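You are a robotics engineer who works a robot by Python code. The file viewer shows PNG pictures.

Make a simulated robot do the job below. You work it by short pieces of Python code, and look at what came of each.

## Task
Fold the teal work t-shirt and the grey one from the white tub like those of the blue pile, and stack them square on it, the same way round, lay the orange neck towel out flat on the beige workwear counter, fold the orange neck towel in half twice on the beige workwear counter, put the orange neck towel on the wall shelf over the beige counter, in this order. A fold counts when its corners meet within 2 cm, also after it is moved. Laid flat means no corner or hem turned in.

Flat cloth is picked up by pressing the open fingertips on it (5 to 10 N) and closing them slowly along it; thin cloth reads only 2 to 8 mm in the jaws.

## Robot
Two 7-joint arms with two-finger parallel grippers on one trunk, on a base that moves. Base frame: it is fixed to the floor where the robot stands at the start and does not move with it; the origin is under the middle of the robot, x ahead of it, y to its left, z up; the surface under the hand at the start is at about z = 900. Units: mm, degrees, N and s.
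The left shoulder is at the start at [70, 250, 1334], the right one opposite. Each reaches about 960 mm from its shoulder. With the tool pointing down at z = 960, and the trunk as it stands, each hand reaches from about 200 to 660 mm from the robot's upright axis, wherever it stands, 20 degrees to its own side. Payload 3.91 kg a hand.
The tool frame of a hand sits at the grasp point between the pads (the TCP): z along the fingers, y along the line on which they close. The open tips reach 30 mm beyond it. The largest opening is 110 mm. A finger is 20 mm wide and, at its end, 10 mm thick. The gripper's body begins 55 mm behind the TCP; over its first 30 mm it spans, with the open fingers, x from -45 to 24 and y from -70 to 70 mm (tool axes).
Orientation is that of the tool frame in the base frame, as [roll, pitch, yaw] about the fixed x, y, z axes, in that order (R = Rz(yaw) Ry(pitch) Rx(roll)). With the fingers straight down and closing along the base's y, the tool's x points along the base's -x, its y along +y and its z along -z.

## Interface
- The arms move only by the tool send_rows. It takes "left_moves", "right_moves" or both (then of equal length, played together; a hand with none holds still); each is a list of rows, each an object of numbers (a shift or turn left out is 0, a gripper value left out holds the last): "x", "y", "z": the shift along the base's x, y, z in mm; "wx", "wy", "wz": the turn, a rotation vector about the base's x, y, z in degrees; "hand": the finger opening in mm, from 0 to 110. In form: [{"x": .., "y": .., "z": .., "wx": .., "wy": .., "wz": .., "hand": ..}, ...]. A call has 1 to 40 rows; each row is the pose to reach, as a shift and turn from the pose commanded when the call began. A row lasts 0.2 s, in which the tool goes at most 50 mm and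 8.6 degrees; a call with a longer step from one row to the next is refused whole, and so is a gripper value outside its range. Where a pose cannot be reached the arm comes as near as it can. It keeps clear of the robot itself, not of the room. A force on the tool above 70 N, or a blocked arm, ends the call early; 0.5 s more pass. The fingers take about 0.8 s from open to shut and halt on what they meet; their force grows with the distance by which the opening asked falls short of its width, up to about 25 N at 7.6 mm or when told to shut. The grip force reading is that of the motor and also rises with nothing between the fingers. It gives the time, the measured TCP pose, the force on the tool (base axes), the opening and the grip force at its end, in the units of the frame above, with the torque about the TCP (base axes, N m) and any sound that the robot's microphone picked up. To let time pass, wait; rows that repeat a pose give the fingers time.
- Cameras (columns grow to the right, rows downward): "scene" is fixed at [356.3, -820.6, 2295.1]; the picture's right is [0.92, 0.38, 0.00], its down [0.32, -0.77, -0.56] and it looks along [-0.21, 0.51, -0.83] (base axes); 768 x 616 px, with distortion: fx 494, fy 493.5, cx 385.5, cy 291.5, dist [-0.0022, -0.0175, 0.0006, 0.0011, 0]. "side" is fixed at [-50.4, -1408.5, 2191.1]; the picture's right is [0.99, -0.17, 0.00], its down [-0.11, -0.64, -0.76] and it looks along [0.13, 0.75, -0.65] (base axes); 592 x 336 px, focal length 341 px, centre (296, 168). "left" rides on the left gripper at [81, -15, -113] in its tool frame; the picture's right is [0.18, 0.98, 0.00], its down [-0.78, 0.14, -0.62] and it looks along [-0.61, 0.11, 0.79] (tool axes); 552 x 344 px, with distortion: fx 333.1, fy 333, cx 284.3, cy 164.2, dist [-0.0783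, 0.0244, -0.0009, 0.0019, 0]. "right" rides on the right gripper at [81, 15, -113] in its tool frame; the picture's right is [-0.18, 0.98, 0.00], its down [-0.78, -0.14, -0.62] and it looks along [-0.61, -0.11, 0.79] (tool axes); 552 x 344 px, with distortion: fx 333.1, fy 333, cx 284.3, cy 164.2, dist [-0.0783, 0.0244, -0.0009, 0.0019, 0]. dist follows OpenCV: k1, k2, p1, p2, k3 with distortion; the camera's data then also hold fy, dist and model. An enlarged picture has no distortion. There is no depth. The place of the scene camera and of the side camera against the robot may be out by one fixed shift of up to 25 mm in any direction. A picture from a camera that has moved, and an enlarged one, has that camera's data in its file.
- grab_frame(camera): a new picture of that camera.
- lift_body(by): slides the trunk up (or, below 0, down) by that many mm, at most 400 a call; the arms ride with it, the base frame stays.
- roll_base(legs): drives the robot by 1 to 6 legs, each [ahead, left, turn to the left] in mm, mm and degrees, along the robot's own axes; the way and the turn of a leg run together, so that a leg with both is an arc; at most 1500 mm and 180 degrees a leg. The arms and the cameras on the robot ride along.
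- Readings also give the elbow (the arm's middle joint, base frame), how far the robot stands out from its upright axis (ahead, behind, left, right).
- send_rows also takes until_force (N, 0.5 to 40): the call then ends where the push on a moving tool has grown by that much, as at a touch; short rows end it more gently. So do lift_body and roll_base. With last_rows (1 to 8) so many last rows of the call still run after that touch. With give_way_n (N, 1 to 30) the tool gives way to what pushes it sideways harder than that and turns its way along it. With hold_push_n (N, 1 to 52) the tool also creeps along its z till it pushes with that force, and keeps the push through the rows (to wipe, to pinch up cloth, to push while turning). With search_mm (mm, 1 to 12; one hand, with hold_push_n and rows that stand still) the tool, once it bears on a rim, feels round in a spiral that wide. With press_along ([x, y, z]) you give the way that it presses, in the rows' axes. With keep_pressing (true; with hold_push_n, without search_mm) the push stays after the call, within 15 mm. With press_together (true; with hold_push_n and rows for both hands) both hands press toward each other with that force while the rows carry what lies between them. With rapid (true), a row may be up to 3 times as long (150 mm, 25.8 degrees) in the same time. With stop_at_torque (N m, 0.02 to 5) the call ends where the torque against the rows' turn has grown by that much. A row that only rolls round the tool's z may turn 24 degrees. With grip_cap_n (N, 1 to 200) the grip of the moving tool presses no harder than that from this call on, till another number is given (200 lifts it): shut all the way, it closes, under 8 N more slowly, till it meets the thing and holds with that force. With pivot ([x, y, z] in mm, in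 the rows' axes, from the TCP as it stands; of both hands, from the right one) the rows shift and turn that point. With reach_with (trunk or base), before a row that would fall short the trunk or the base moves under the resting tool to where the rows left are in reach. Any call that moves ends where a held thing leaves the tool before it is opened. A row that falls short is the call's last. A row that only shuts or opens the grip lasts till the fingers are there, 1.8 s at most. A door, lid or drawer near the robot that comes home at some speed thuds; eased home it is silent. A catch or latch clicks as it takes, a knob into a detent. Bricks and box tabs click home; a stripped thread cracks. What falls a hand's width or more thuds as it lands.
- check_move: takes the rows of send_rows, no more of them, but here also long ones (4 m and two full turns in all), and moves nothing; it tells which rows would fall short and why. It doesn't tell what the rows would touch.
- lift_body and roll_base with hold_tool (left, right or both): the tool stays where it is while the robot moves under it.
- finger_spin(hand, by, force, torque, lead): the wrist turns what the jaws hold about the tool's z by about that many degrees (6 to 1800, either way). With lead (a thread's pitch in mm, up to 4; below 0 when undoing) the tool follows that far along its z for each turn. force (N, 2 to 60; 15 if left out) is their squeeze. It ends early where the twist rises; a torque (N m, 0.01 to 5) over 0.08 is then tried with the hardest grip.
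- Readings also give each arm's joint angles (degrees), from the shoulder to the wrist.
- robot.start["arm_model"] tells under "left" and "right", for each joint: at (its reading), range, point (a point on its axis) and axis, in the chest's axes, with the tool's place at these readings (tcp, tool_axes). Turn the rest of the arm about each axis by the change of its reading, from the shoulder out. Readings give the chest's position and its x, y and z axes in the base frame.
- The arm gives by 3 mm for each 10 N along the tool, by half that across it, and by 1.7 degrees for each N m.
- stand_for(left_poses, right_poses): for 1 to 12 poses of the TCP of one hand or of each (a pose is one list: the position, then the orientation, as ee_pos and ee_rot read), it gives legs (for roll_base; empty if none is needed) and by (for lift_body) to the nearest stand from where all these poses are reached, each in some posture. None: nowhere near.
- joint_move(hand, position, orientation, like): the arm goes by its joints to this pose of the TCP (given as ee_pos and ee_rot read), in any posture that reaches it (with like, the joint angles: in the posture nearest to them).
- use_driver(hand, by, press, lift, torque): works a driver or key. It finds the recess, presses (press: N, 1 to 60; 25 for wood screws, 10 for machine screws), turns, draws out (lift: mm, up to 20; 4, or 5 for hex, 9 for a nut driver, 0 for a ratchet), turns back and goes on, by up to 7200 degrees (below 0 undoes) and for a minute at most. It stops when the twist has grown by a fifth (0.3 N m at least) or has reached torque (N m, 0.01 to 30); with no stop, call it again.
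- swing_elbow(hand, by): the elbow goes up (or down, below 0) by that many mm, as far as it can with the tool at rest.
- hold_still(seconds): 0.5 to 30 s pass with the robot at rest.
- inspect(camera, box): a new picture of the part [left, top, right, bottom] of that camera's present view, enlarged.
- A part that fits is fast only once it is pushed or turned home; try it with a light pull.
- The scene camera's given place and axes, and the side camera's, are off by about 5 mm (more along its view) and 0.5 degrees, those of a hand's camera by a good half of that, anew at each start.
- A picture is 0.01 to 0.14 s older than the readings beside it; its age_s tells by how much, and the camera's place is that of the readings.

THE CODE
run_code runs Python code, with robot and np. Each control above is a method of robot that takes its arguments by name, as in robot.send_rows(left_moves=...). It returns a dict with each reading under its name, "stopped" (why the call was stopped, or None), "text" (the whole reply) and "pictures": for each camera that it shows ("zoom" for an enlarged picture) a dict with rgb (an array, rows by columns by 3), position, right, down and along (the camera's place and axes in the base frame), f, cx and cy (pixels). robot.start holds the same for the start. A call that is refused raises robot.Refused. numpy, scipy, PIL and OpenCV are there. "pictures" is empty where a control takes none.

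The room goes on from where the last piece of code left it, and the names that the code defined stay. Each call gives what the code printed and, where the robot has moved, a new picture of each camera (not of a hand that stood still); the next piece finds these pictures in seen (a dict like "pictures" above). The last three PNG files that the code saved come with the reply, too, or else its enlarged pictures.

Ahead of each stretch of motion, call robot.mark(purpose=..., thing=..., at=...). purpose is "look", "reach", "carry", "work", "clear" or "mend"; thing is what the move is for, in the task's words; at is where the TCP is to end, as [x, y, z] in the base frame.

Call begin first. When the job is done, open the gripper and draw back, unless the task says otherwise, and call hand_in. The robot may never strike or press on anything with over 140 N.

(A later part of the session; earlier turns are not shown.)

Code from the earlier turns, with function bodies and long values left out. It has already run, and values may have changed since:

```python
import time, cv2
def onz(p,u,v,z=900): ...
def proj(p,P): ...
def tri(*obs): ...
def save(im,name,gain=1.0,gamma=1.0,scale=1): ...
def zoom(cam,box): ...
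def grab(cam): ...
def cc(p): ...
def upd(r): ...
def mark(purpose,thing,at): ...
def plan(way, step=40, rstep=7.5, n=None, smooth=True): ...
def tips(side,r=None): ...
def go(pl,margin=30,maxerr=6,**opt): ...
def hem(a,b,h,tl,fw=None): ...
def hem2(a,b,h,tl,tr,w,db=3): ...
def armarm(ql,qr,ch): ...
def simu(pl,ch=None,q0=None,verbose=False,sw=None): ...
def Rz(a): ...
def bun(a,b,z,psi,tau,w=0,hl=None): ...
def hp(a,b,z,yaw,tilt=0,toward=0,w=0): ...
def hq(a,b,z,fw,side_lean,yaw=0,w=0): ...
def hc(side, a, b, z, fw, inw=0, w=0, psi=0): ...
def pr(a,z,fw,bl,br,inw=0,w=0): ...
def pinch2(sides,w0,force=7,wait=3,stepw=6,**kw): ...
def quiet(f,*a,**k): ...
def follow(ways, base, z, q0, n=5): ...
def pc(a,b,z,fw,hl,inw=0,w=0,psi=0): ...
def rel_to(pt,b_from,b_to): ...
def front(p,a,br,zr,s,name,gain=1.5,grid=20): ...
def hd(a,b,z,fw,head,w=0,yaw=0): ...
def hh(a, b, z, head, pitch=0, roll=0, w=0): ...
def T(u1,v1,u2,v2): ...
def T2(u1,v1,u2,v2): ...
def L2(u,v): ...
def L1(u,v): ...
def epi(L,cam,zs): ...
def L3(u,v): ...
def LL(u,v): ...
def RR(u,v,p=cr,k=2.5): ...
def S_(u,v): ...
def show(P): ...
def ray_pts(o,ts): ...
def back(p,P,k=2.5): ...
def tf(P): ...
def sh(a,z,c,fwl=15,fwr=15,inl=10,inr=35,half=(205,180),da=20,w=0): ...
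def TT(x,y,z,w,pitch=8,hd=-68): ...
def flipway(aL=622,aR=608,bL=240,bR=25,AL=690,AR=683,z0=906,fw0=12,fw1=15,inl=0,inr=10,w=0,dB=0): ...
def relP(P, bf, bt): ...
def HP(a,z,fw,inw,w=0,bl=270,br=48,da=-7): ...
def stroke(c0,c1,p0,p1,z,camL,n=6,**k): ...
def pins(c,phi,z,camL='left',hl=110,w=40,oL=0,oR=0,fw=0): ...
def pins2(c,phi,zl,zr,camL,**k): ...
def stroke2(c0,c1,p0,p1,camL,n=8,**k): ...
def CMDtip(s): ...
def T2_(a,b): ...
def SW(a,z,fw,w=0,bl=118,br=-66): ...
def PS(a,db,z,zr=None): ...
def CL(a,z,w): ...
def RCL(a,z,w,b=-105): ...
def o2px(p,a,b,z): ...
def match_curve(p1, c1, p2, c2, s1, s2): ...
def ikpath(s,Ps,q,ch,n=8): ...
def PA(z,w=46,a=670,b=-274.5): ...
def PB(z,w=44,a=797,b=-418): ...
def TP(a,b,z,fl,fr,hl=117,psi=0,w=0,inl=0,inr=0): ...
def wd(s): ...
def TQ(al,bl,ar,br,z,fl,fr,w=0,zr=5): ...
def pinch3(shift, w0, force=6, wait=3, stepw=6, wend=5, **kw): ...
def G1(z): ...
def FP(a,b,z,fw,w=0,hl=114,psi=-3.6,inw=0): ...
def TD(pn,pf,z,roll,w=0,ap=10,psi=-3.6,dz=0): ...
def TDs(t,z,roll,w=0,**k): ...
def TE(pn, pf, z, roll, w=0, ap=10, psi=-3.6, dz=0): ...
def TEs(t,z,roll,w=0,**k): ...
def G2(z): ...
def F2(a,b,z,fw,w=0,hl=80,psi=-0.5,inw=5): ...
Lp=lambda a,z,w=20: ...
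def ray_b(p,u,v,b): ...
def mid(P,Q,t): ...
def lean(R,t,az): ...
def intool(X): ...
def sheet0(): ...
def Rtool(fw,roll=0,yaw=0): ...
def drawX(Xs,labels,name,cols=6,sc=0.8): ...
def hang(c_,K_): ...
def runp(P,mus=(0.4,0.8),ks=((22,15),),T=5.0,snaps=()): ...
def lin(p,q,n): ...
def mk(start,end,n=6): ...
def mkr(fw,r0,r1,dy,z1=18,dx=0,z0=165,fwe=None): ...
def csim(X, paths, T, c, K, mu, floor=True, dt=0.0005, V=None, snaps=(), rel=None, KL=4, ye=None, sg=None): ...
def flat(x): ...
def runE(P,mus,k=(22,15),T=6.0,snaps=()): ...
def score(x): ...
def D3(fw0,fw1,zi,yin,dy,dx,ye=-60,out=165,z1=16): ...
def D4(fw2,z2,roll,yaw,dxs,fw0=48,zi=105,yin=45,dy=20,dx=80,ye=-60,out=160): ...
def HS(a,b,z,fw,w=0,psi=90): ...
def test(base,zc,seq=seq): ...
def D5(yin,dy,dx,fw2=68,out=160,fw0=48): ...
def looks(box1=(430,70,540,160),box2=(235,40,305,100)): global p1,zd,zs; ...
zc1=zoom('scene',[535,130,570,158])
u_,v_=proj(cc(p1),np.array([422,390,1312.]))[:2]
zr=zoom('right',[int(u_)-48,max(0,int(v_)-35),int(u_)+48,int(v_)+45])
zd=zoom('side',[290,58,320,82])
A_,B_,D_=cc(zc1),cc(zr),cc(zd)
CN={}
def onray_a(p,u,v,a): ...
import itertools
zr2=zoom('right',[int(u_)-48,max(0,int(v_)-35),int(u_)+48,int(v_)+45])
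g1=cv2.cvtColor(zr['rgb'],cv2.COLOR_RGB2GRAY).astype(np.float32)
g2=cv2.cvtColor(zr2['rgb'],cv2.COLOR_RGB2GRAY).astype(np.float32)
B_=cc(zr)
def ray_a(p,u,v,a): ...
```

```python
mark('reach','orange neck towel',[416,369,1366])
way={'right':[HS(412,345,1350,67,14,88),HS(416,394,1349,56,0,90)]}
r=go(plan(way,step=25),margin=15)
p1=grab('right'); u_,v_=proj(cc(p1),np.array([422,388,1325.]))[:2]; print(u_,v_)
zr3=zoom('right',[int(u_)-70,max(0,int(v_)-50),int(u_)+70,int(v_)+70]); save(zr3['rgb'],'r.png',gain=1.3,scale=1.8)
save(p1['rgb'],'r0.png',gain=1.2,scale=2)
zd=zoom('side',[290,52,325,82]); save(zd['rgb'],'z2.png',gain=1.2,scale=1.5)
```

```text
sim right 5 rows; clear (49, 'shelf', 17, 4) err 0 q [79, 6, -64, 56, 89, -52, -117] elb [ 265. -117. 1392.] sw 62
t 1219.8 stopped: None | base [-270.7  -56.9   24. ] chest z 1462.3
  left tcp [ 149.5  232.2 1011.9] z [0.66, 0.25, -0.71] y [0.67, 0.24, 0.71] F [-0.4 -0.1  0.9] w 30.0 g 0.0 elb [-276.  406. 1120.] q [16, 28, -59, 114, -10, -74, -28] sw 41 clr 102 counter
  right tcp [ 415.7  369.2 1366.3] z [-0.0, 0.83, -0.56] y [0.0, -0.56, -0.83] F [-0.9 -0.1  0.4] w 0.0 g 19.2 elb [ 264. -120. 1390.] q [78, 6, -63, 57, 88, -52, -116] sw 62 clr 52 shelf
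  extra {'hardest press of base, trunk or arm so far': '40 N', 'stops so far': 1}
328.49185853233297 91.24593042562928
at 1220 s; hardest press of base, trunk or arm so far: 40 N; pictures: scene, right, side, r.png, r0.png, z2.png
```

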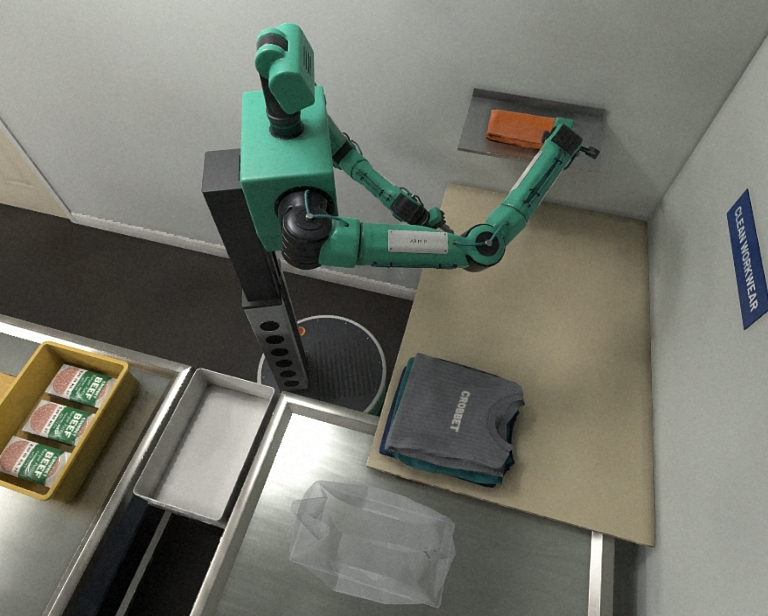

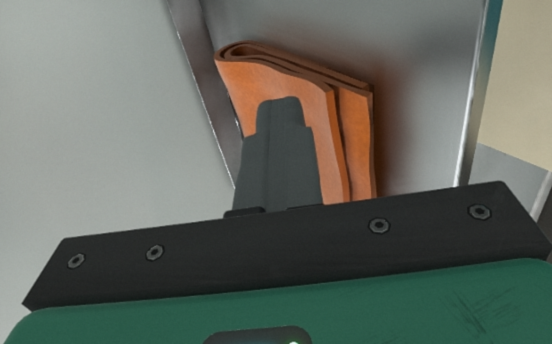

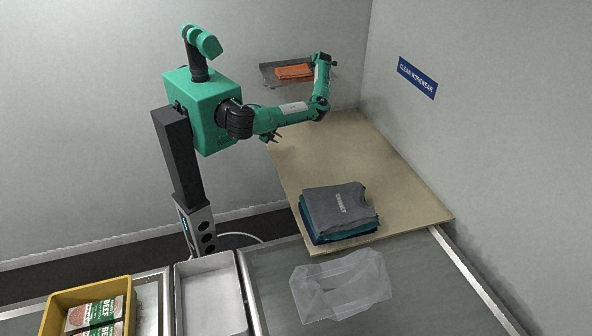

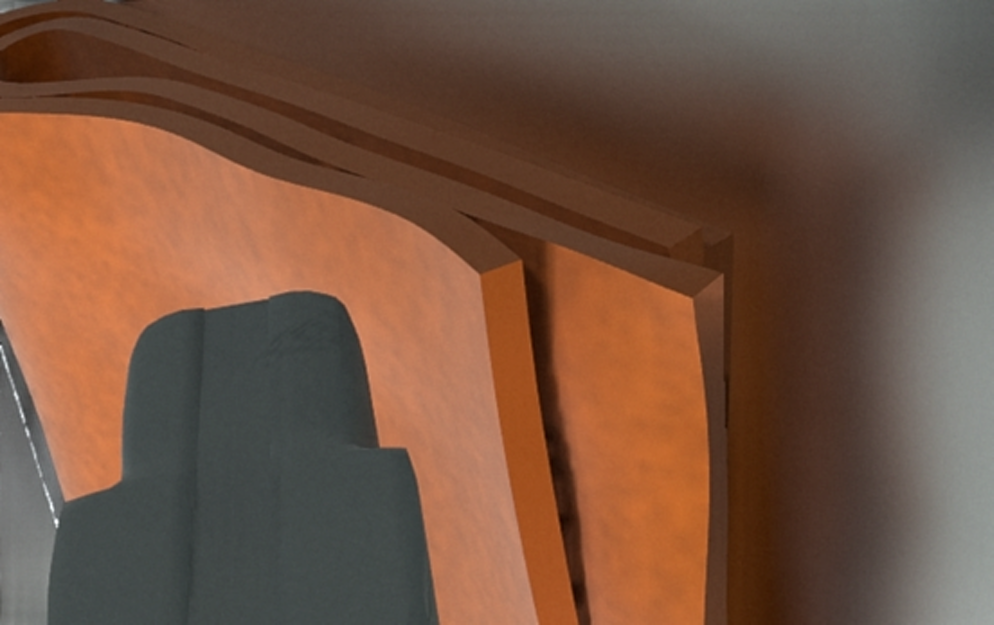

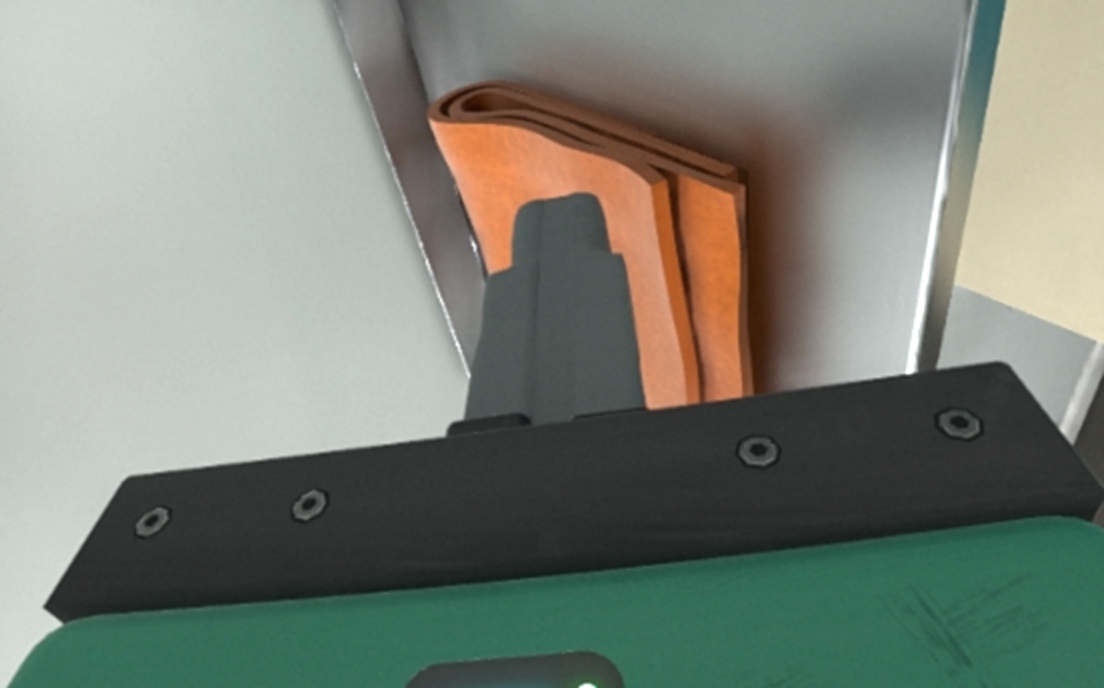

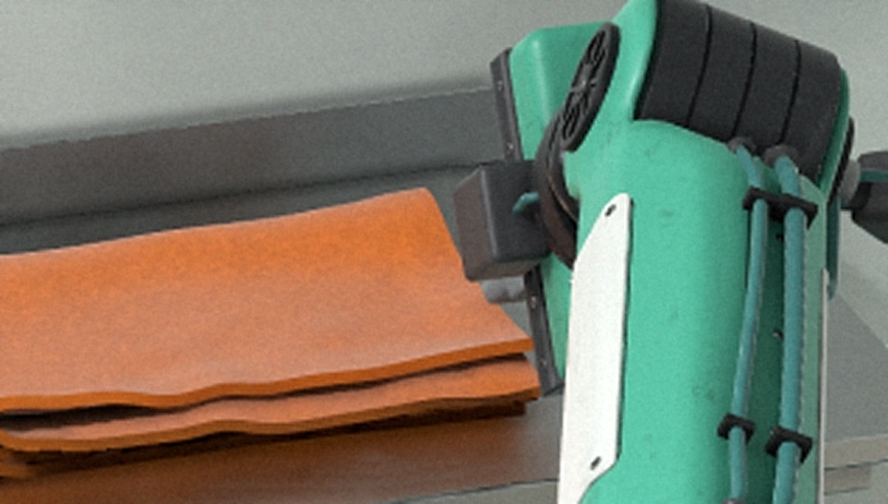

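```python
B2,B3=cc(zr2),cc(zr3); CN={}
for nm,a_,b_ in (('top',(327,317),(502,267)),('inner',(471,335),(708,285)),('second',(511,301),(686,238)),('bottom',(581,320),(720,240))):
    X,e=tri((B2,a_[0]/1.8,a_[1]/1.8),(B3,b_[0]/1.8,b_[1]/1.8)); CN[nm]=X; print(nm,np.round(X,1),np.round(e,1))
for m_,n_ in itertools.combinations(CN,2):
    d=CN[m_]-CN[n_]; print(m_,n_,np.round(d,1),'horiz',round(np.hypot(*d[:2]),1),'3D',round(np.linalg.norm(d),1))
T_=tips('right'); print('tips',T_)
for u,v in ((235,305),(305,291),(335,298),(352,325),(378,447),(408,450),(170,313),(135,345)):
    print((u,v),np.round(ray_a(B3,u/1.8,v/1.8,T_[0]+10),1))
```

```text
top [ 424.9  382.1 1328.9] [0.3 0.3]
inner [ 423.8  366.3 1318.8] [0.3 0.3]
second [ 424.   374.1 1313.7] [0.3 0.3]
bottom [ 420.6  375.9 1307.7] [0.4 0.4]
top inner [ 1.2 15.8 10.1] horiz 15.9 3D 18.8
top second [ 1.   8.  15.2] horiz 8.1 3D 17.2
top bottom [ 4.3  6.2 21.3] horiz 7.6 3D 22.6
inner second [-0.2 -7.8  5.1] horiz 7.8 3D 9.3
inner bottom [ 3.2 -9.6 11.1] horiz 10.1 3D 15.0
second bottom [ 3.4 -1.8  6.1] horiz 3.8 3D 7.2
tips [ 415.7  394.2 1349.6]
(235, 305) [ 425.7  396.2 1349.4]
(305, 291) [ 425.7  393.  1343.6]
(335, 298) [ 425.7  389.4 1342.6]
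(352, 325) [ 425.7  383.9 1344.7]
(378, 447) [ 425.7  365.6 1355.4]
(408, 450) [ 425.7  363.4 1354.1]
(170, 313) [ 425.7  400.2 1354.3]
(135, 345) [ 425.7  397.5 1359.7]
at 1220 s; hardest press of base, trunk or arm so far: 40 N; pictures: none, as the robot has not moved
```

```python
mark('work','orange neck towel',[419,364,1342])
rows=[HS(419,389.5,z,56) for z in (1345,1340,1336,1333,1330,1327,1324,1321)]
r=go({'right':rows},margin=10,until_force=10)
print(tips('right'))
zr4=zoom('right',[230,40,370,160]); save(zr4['rgb'],'r.png',gain=1.3,scale=1.8)
```

```text
sim right 8 rows; clear (30, 'shelf', 17, 7) err 0 q [76, 6, -63, 56, 88, -51, -119] elb [ 263. -122. 1374.] sw 61
t 1221.9 stopped: None | base [-270.6  -56.9   24. ] chest z 1461.1
  left tcp [ 149.3  232.5 1011.9] z [0.66, 0.25, -0.71] y [0.67, 0.24, 0.71] F [-0.3  0.   0.6] w 30.0 g 0.0 elb [-275.  406. 1119.] q [16, 28, -58, 114, -10, -74, -28] sw 41 clr 102 counter
  right tcp [ 419.   364.7 1338.2] z [-0.0, 0.83, -0.56] y [0.0, -0.56, -0.83] F [-1.3  0.4  3.1] w 0.0 g 18.5 elb [ 263. -127. 1376.] q [76, 7, -64, 57, 89, -50, -118] sw 62 clr 33 shelf
  extra {'hardest press of base, trunk or arm so far': '40 N', 'stops so far': 1}
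[ 418.9  389.6 1321.5]
at 1222 s; hardest press of base, trunk or arm so far: 40 N; pictures: scene, right, side, r.png
```

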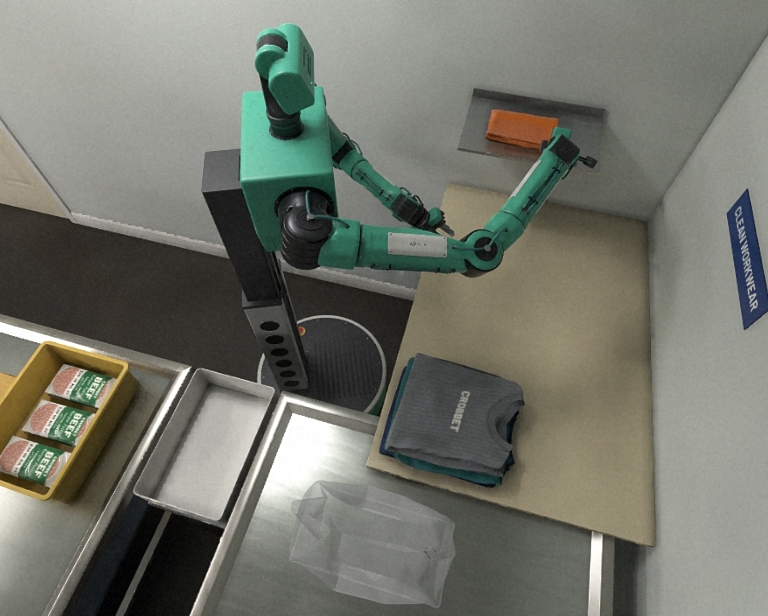

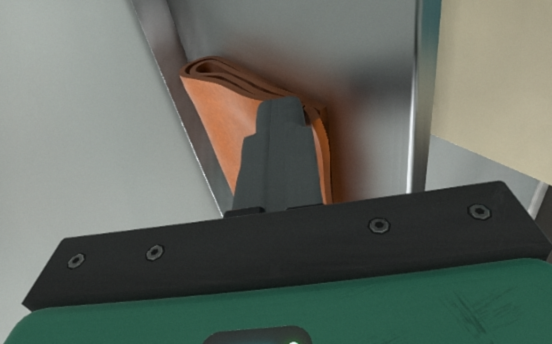

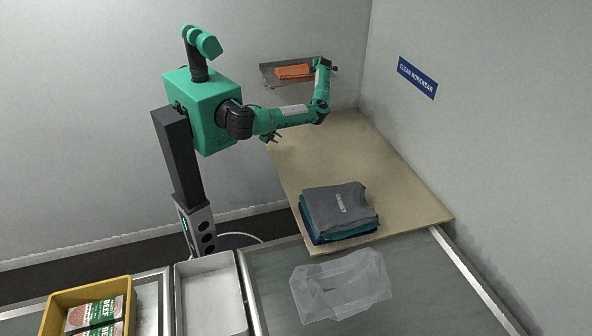

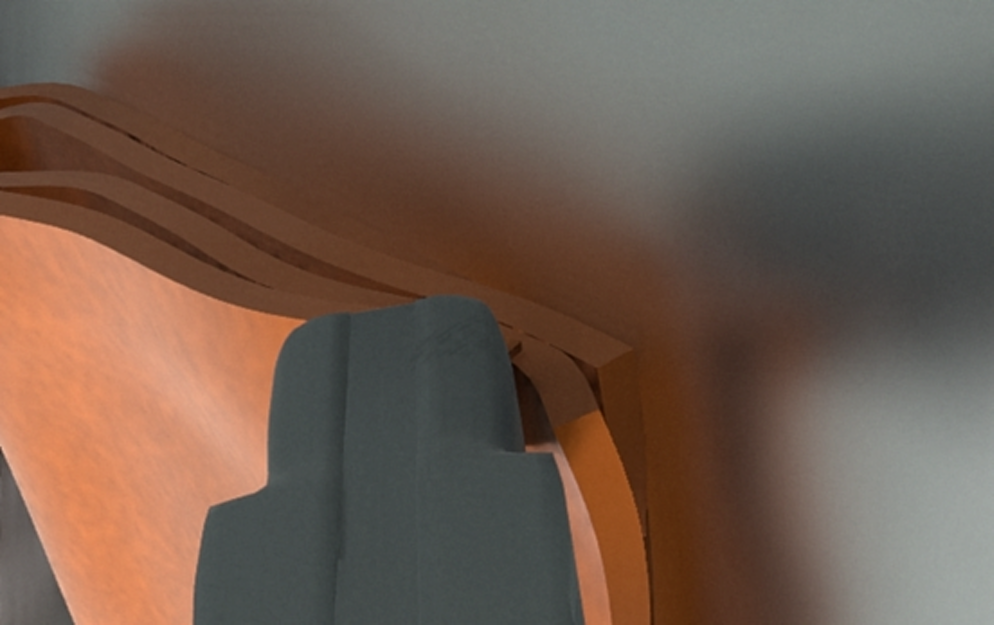

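```python
mark('clear','orange neck towel',[416,369,1366])
rows=[HS(419,389.5,1328,56),HS(418,391,1338,56),HS(416,394,1349,56)]
r=go({'right':rows},margin=10)
zr5=zoom('right',[258,41,398,161]); save(zr5['rgb'],'r.png',gain=1.3,scale=1.8)
zd=zoom('side',[290,52,325,82]); save(zd['rgb'],'z2.png',gain=1.2,scale=1.5)
```

```text
sim right 3 rows; clear (35, 'shelf', 17, 0) err 0 q [79, 6, -64, 56, 89, -52, -117] elb [ 265. -117. 1392.] sw 63
t 1223.5 stopped: None | base [-270.6  -56.9   24. ] chest z 1461.0
  left tcp [ 149.5  232.6 1011.8] z [0.66, 0.25, -0.71] y [0.67, 0.24, 0.71] F [-0.4  0.1  0.6] w 30.0 g 0.0 elb [-275.  406. 1119.] q [16, 28, -58, 114, -10, -74, -28] sw 41 clr 102 counter
  right tcp [ 416.1  369.2 1365.3] z [0.0, 0.83, -0.56] y [-0.0, -0.56, -0.83] F [-1.3 -0.1  0.2] w 0.0 g 18.6 elb [ 265. -122. 1392.] q [79, 6, -64, 57, 88, -52, -116] sw 63 clr 52 shelf
  extra {'hardest press of base, trunk or arm so far': '40 N', 'stops so far': 1}
at 1224 s; hardest press of base, trunk or arm so far: 40 N; pictures: scene, right, side, r.png, z2.png
```

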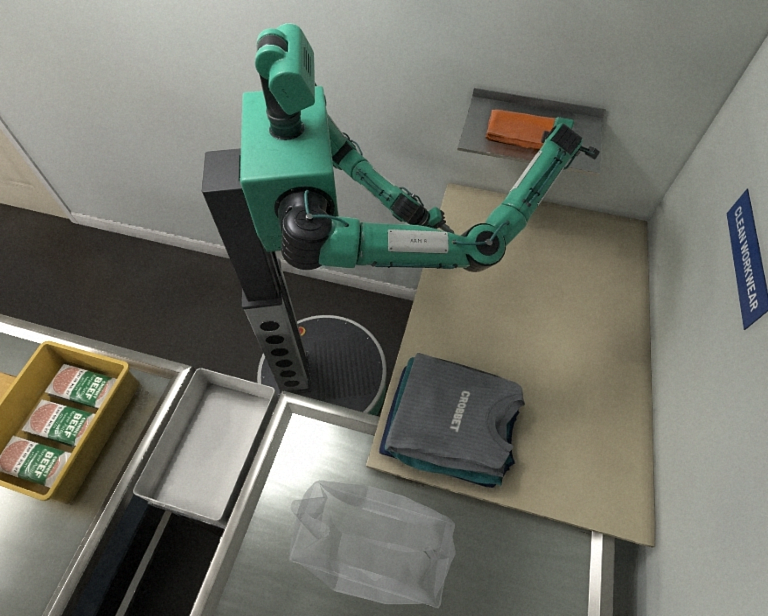

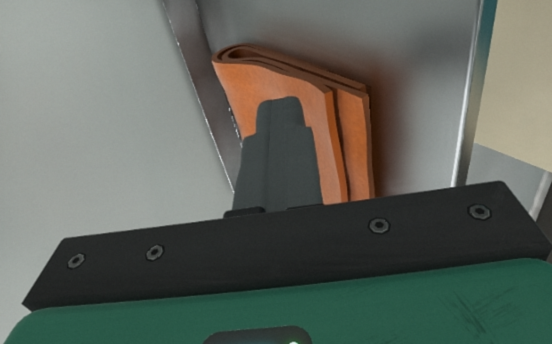

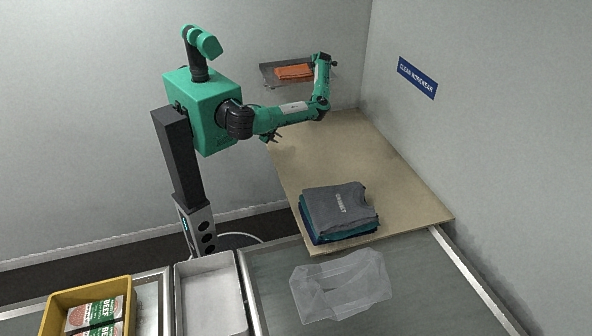

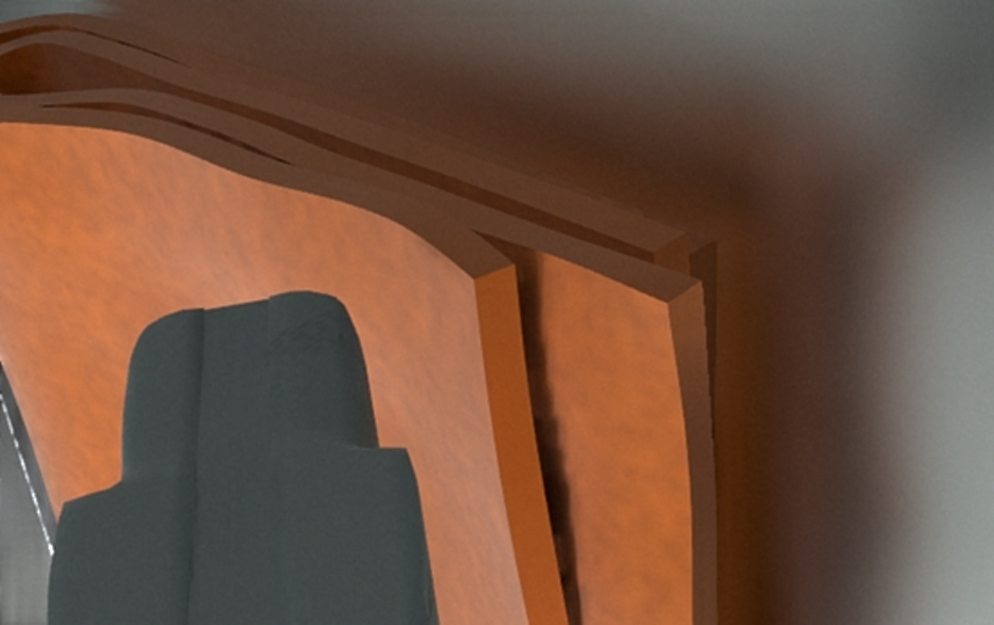

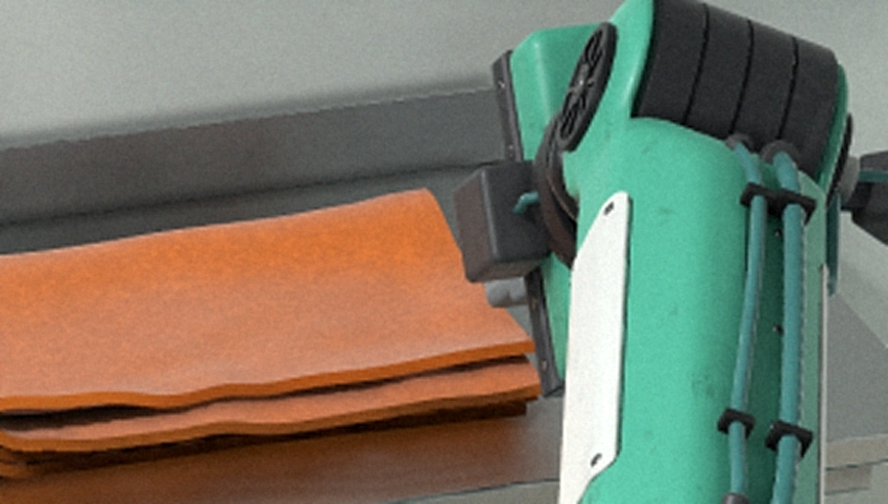

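```python
mark('clear','orange neck towel',[320,165,1320])
way={'right':[HS(405,320,1362,62,40,86),HS(365,235,1340,68,70,76),HS(330,190,1305,72,80,68)]}
r=go(plan(way,step=35),margin=25)
zc2=zoom('scene',[535,130,570,158]); save(zc2['rgb'],'z1.png',gain=1.4,scale=1.2)
zd=zoom('side',[290,58,320,82]); save(zd['rgb'],'z2.png',gain=1.2,scale=1.5)
zs=zoom('scene',[450,80,615,180]); save(zs['rgb'],'z3.png',gain=1.2,scale=1.2)
```

```text
sim right 8 rows; clear (71, 'shelf', 17, 0) err 0 q [52, 38, -58, 116, 34, -41, -58] elb [ 231. -360. 1271.] sw 63
t 1226.3 stopped: None | base [-270.6  -56.9   24. ] chest z 1461.1
  left tcp [ 149.9  231.9 1011.7] z [0.66, 0.25, -0.71] y [0.67, 0.24, 0.71] F [-0.1  0.1  1.1] w 30.0 g 0.0 elb [-275.  406. 1119.] q [17, 28, -58, 114, -10, -74, -28] sw 42 clr 102 counter
  right tcp [ 319.3  163.1 1313.5] z [0.36, 0.88, -0.31] y [-0.11, -0.29, -0.95] F [-1.  -0.5  0.4] w 79.9 g 0.0 elb [ 227. -360. 1266.] q [52, 38, -57, 116, 33, -42, -59] sw 62 clr 193 shelf
  extra {'hardest press of base, trunk or arm so far': '40 N', 'stops so far': 1}
at 1226 s; hardest press of base, trunk or arm so far: 40 N; pictures: scene, right, side, z1.png, z2.png, z3.png
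```

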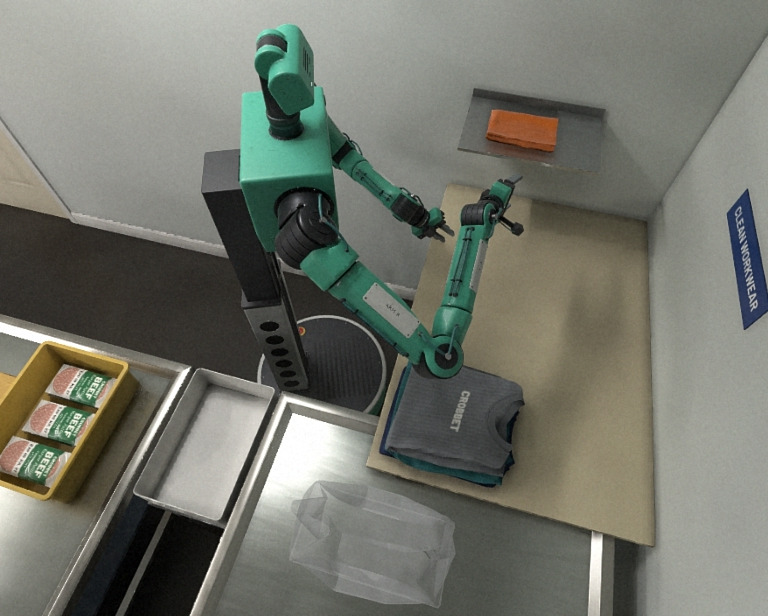

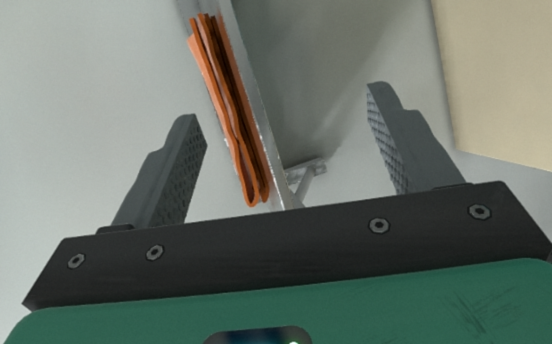

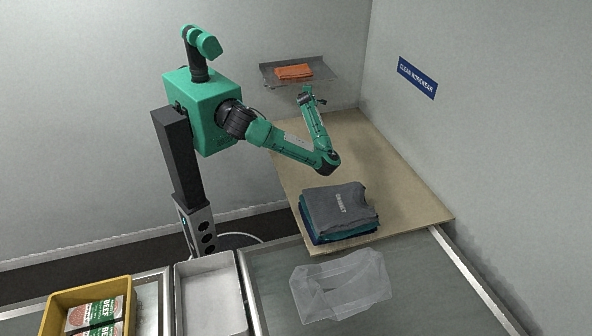

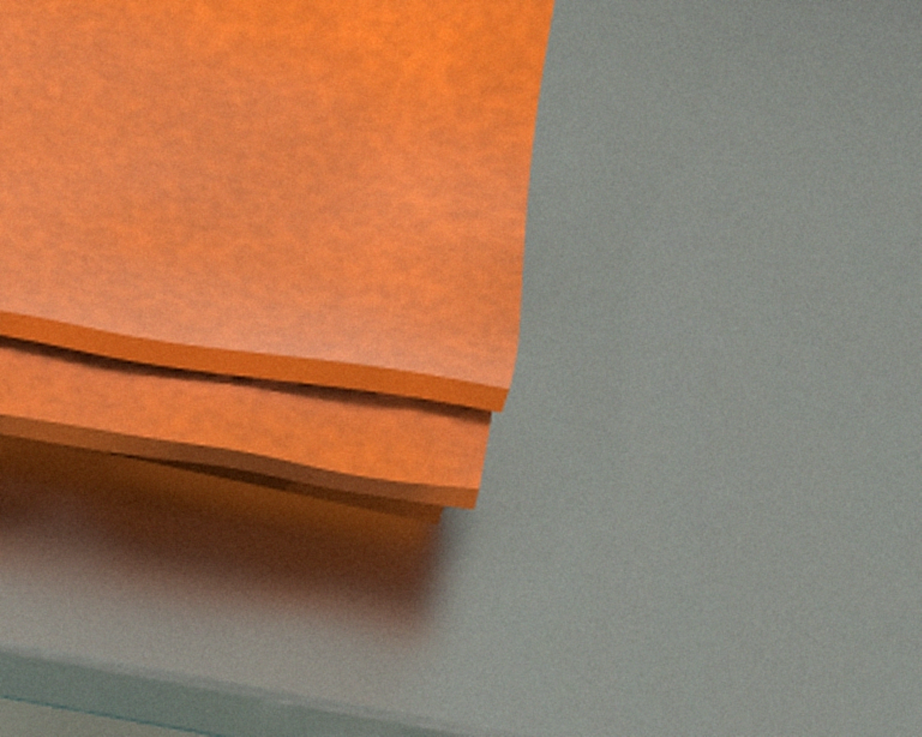

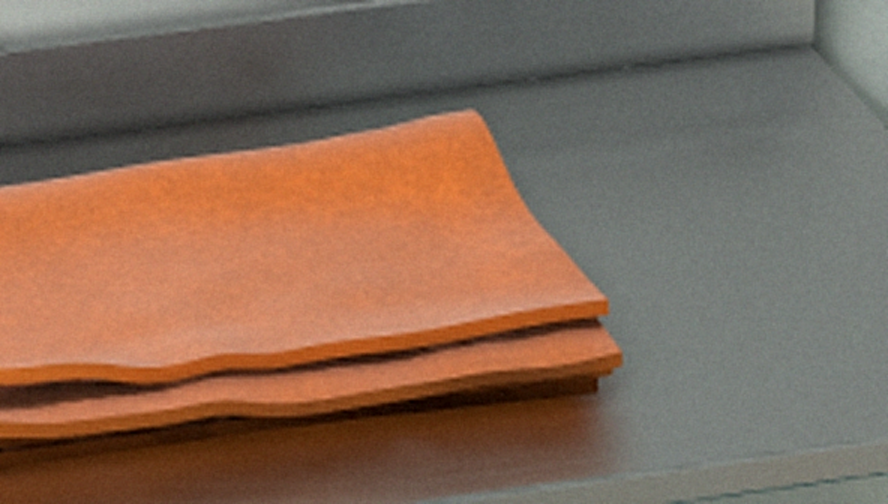

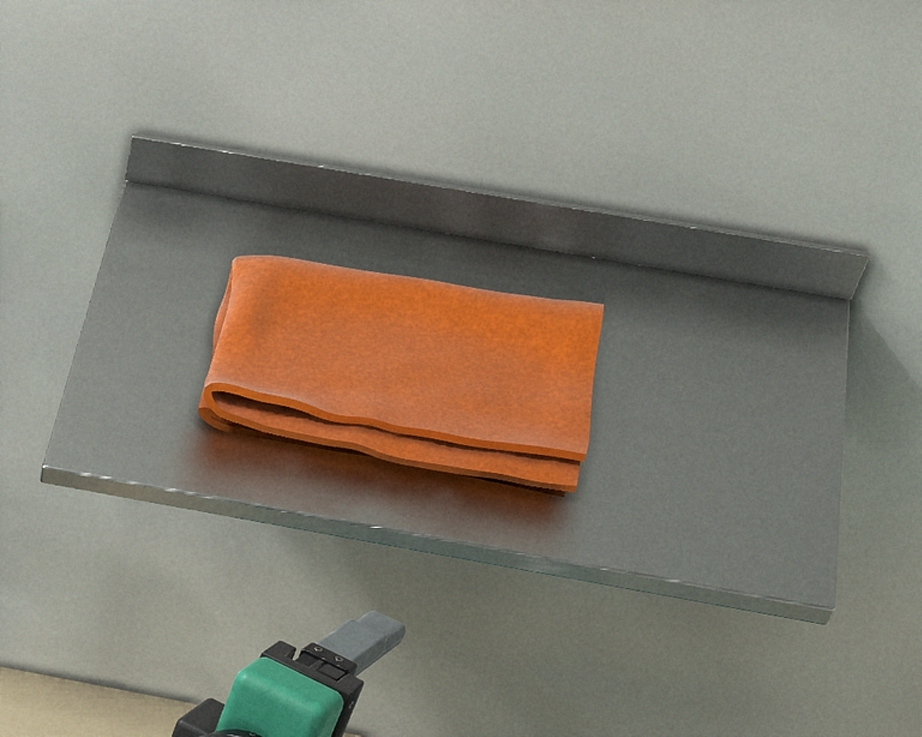

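```python
zr6=zoom('right',[175,0,245,44]); save(zr6['rgb'],'r.png',gain=1.3,scale=1.6)
zp=zoom('scene',[365,340,540,500]); save(zp['rgb'],'z1.png',gain=1.3,scale=1.3)
zq=zoom('side',[285,170,395,255]); save(zq['rgb'],'z2.png',gain=1.3,scale=1.6)
```

```text
at 1226 s; hardest press of base, trunk or arm so far: 40 N; pictures: r.png, z1.png, z2.png
```

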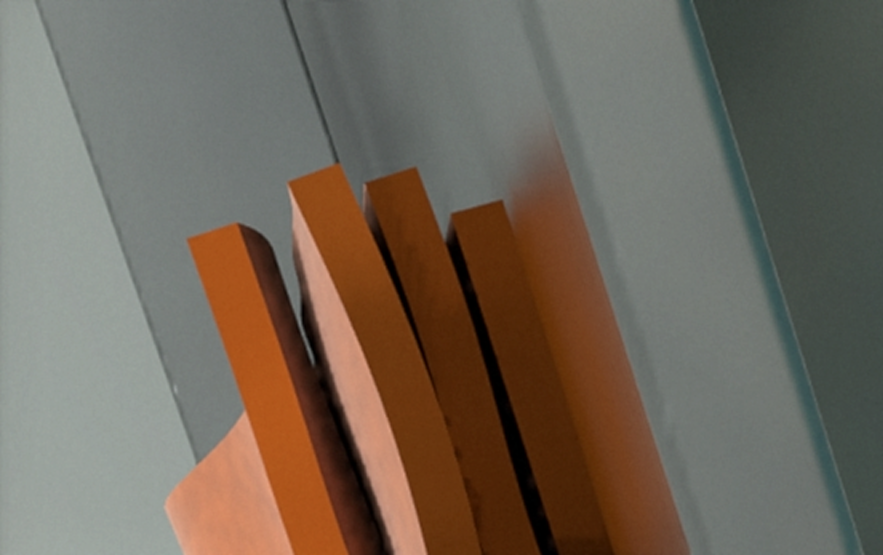

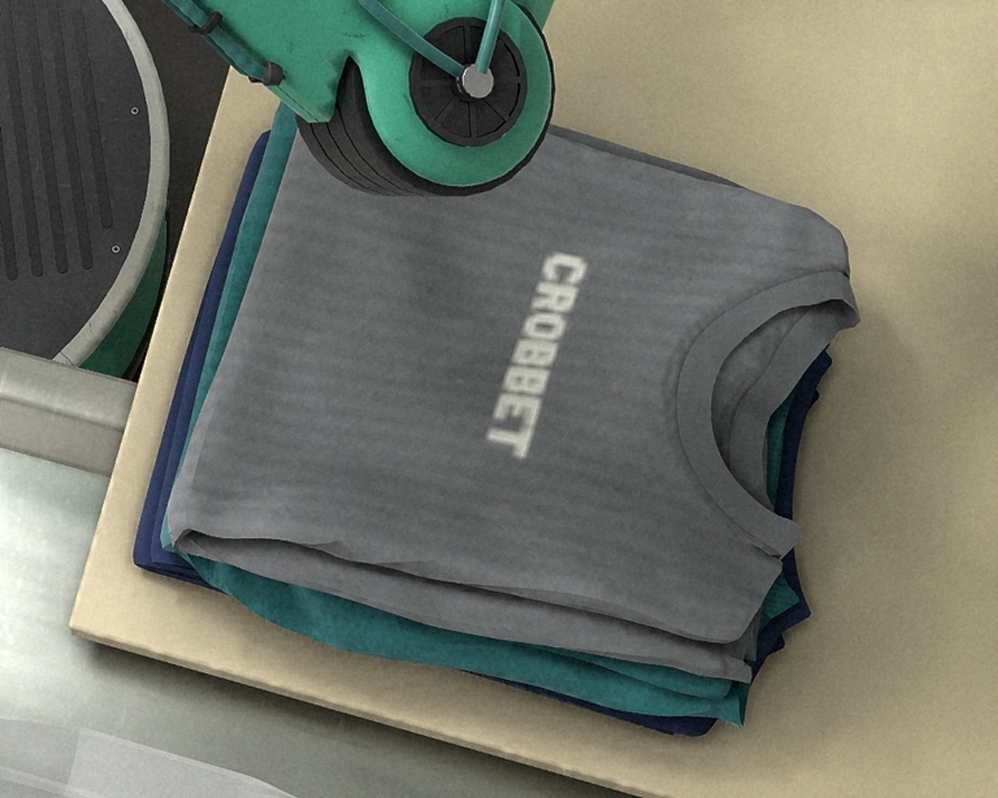

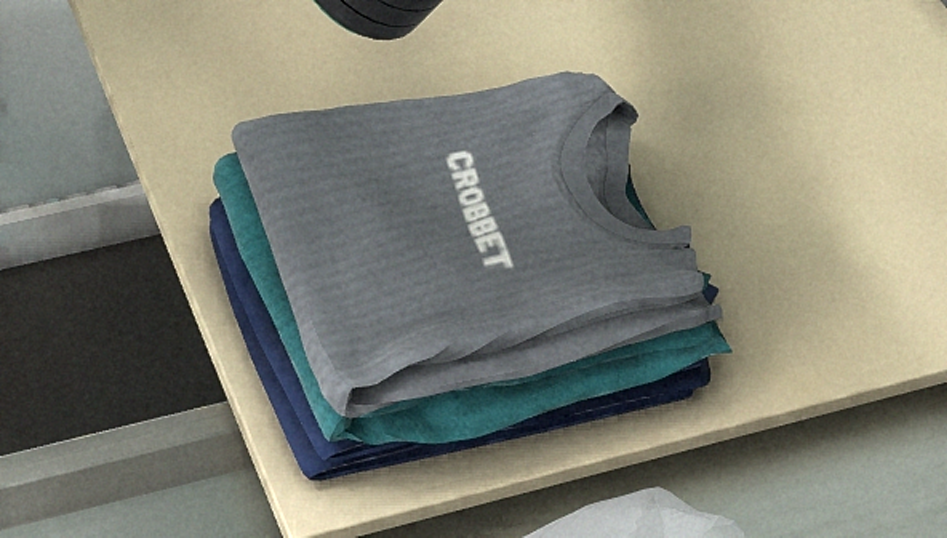

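```python
B5,B6=cc(zr5),cc(zr6); CN={}
for nm,a_,b_ in (('top',(495,271),(213,232)),('inner',(684,291),(314,173)),('second',(670,243),(391,175)),('bottom',(703,248),(477,207))):
    X,e=tri((B5,a_[0]/1.8,a_[1]/1.8),(B6,b_[0]/1.6,b_[1]/1.6)); CN[nm]=X; print(nm,np.round(X,1),np.round(e,1))
for m_,n_ in itertools.combinations(CN,2):
    d=CN[m_]-CN[n_]; print(m_,n_,np.round(d,1),'horiz',round(np.hypot(*d[:2]),1),'3D',round(np.linalg.norm(d),1))
```

```text
top [ 424.6  382.1 1328.9] [0.8 0.8]
inner [ 423.7  366.7 1320.4] [0.7 0.7]
second [ 423.7  374.4 1314.3] [0.7 0.7]
bottom [ 420.2  376.1 1308.4] [0.7 0.7]
top inner [ 0.9 15.5  8.5] horiz 15.5 3D 17.7
top second [ 0.9  7.8 14.5] horiz 7.8 3D 16.5
top bottom [ 4.4  6.  20.4] horiz 7.4 3D 21.7
inner second [-0.  -7.7  6. ] horiz 7.7 3D 9.8
inner bottom [ 3.5 -9.5 11.9] horiz 10.1 3D 15.6
second bottom [ 3.5 -1.8  5.9] horiz 3.9 3D 7.1
at 1226 s; hardest press of base, trunk or arm so far: 40 N; pictures: none, as the robot has not moved
```

Request:
hand_in()

```text
Handed in.
```

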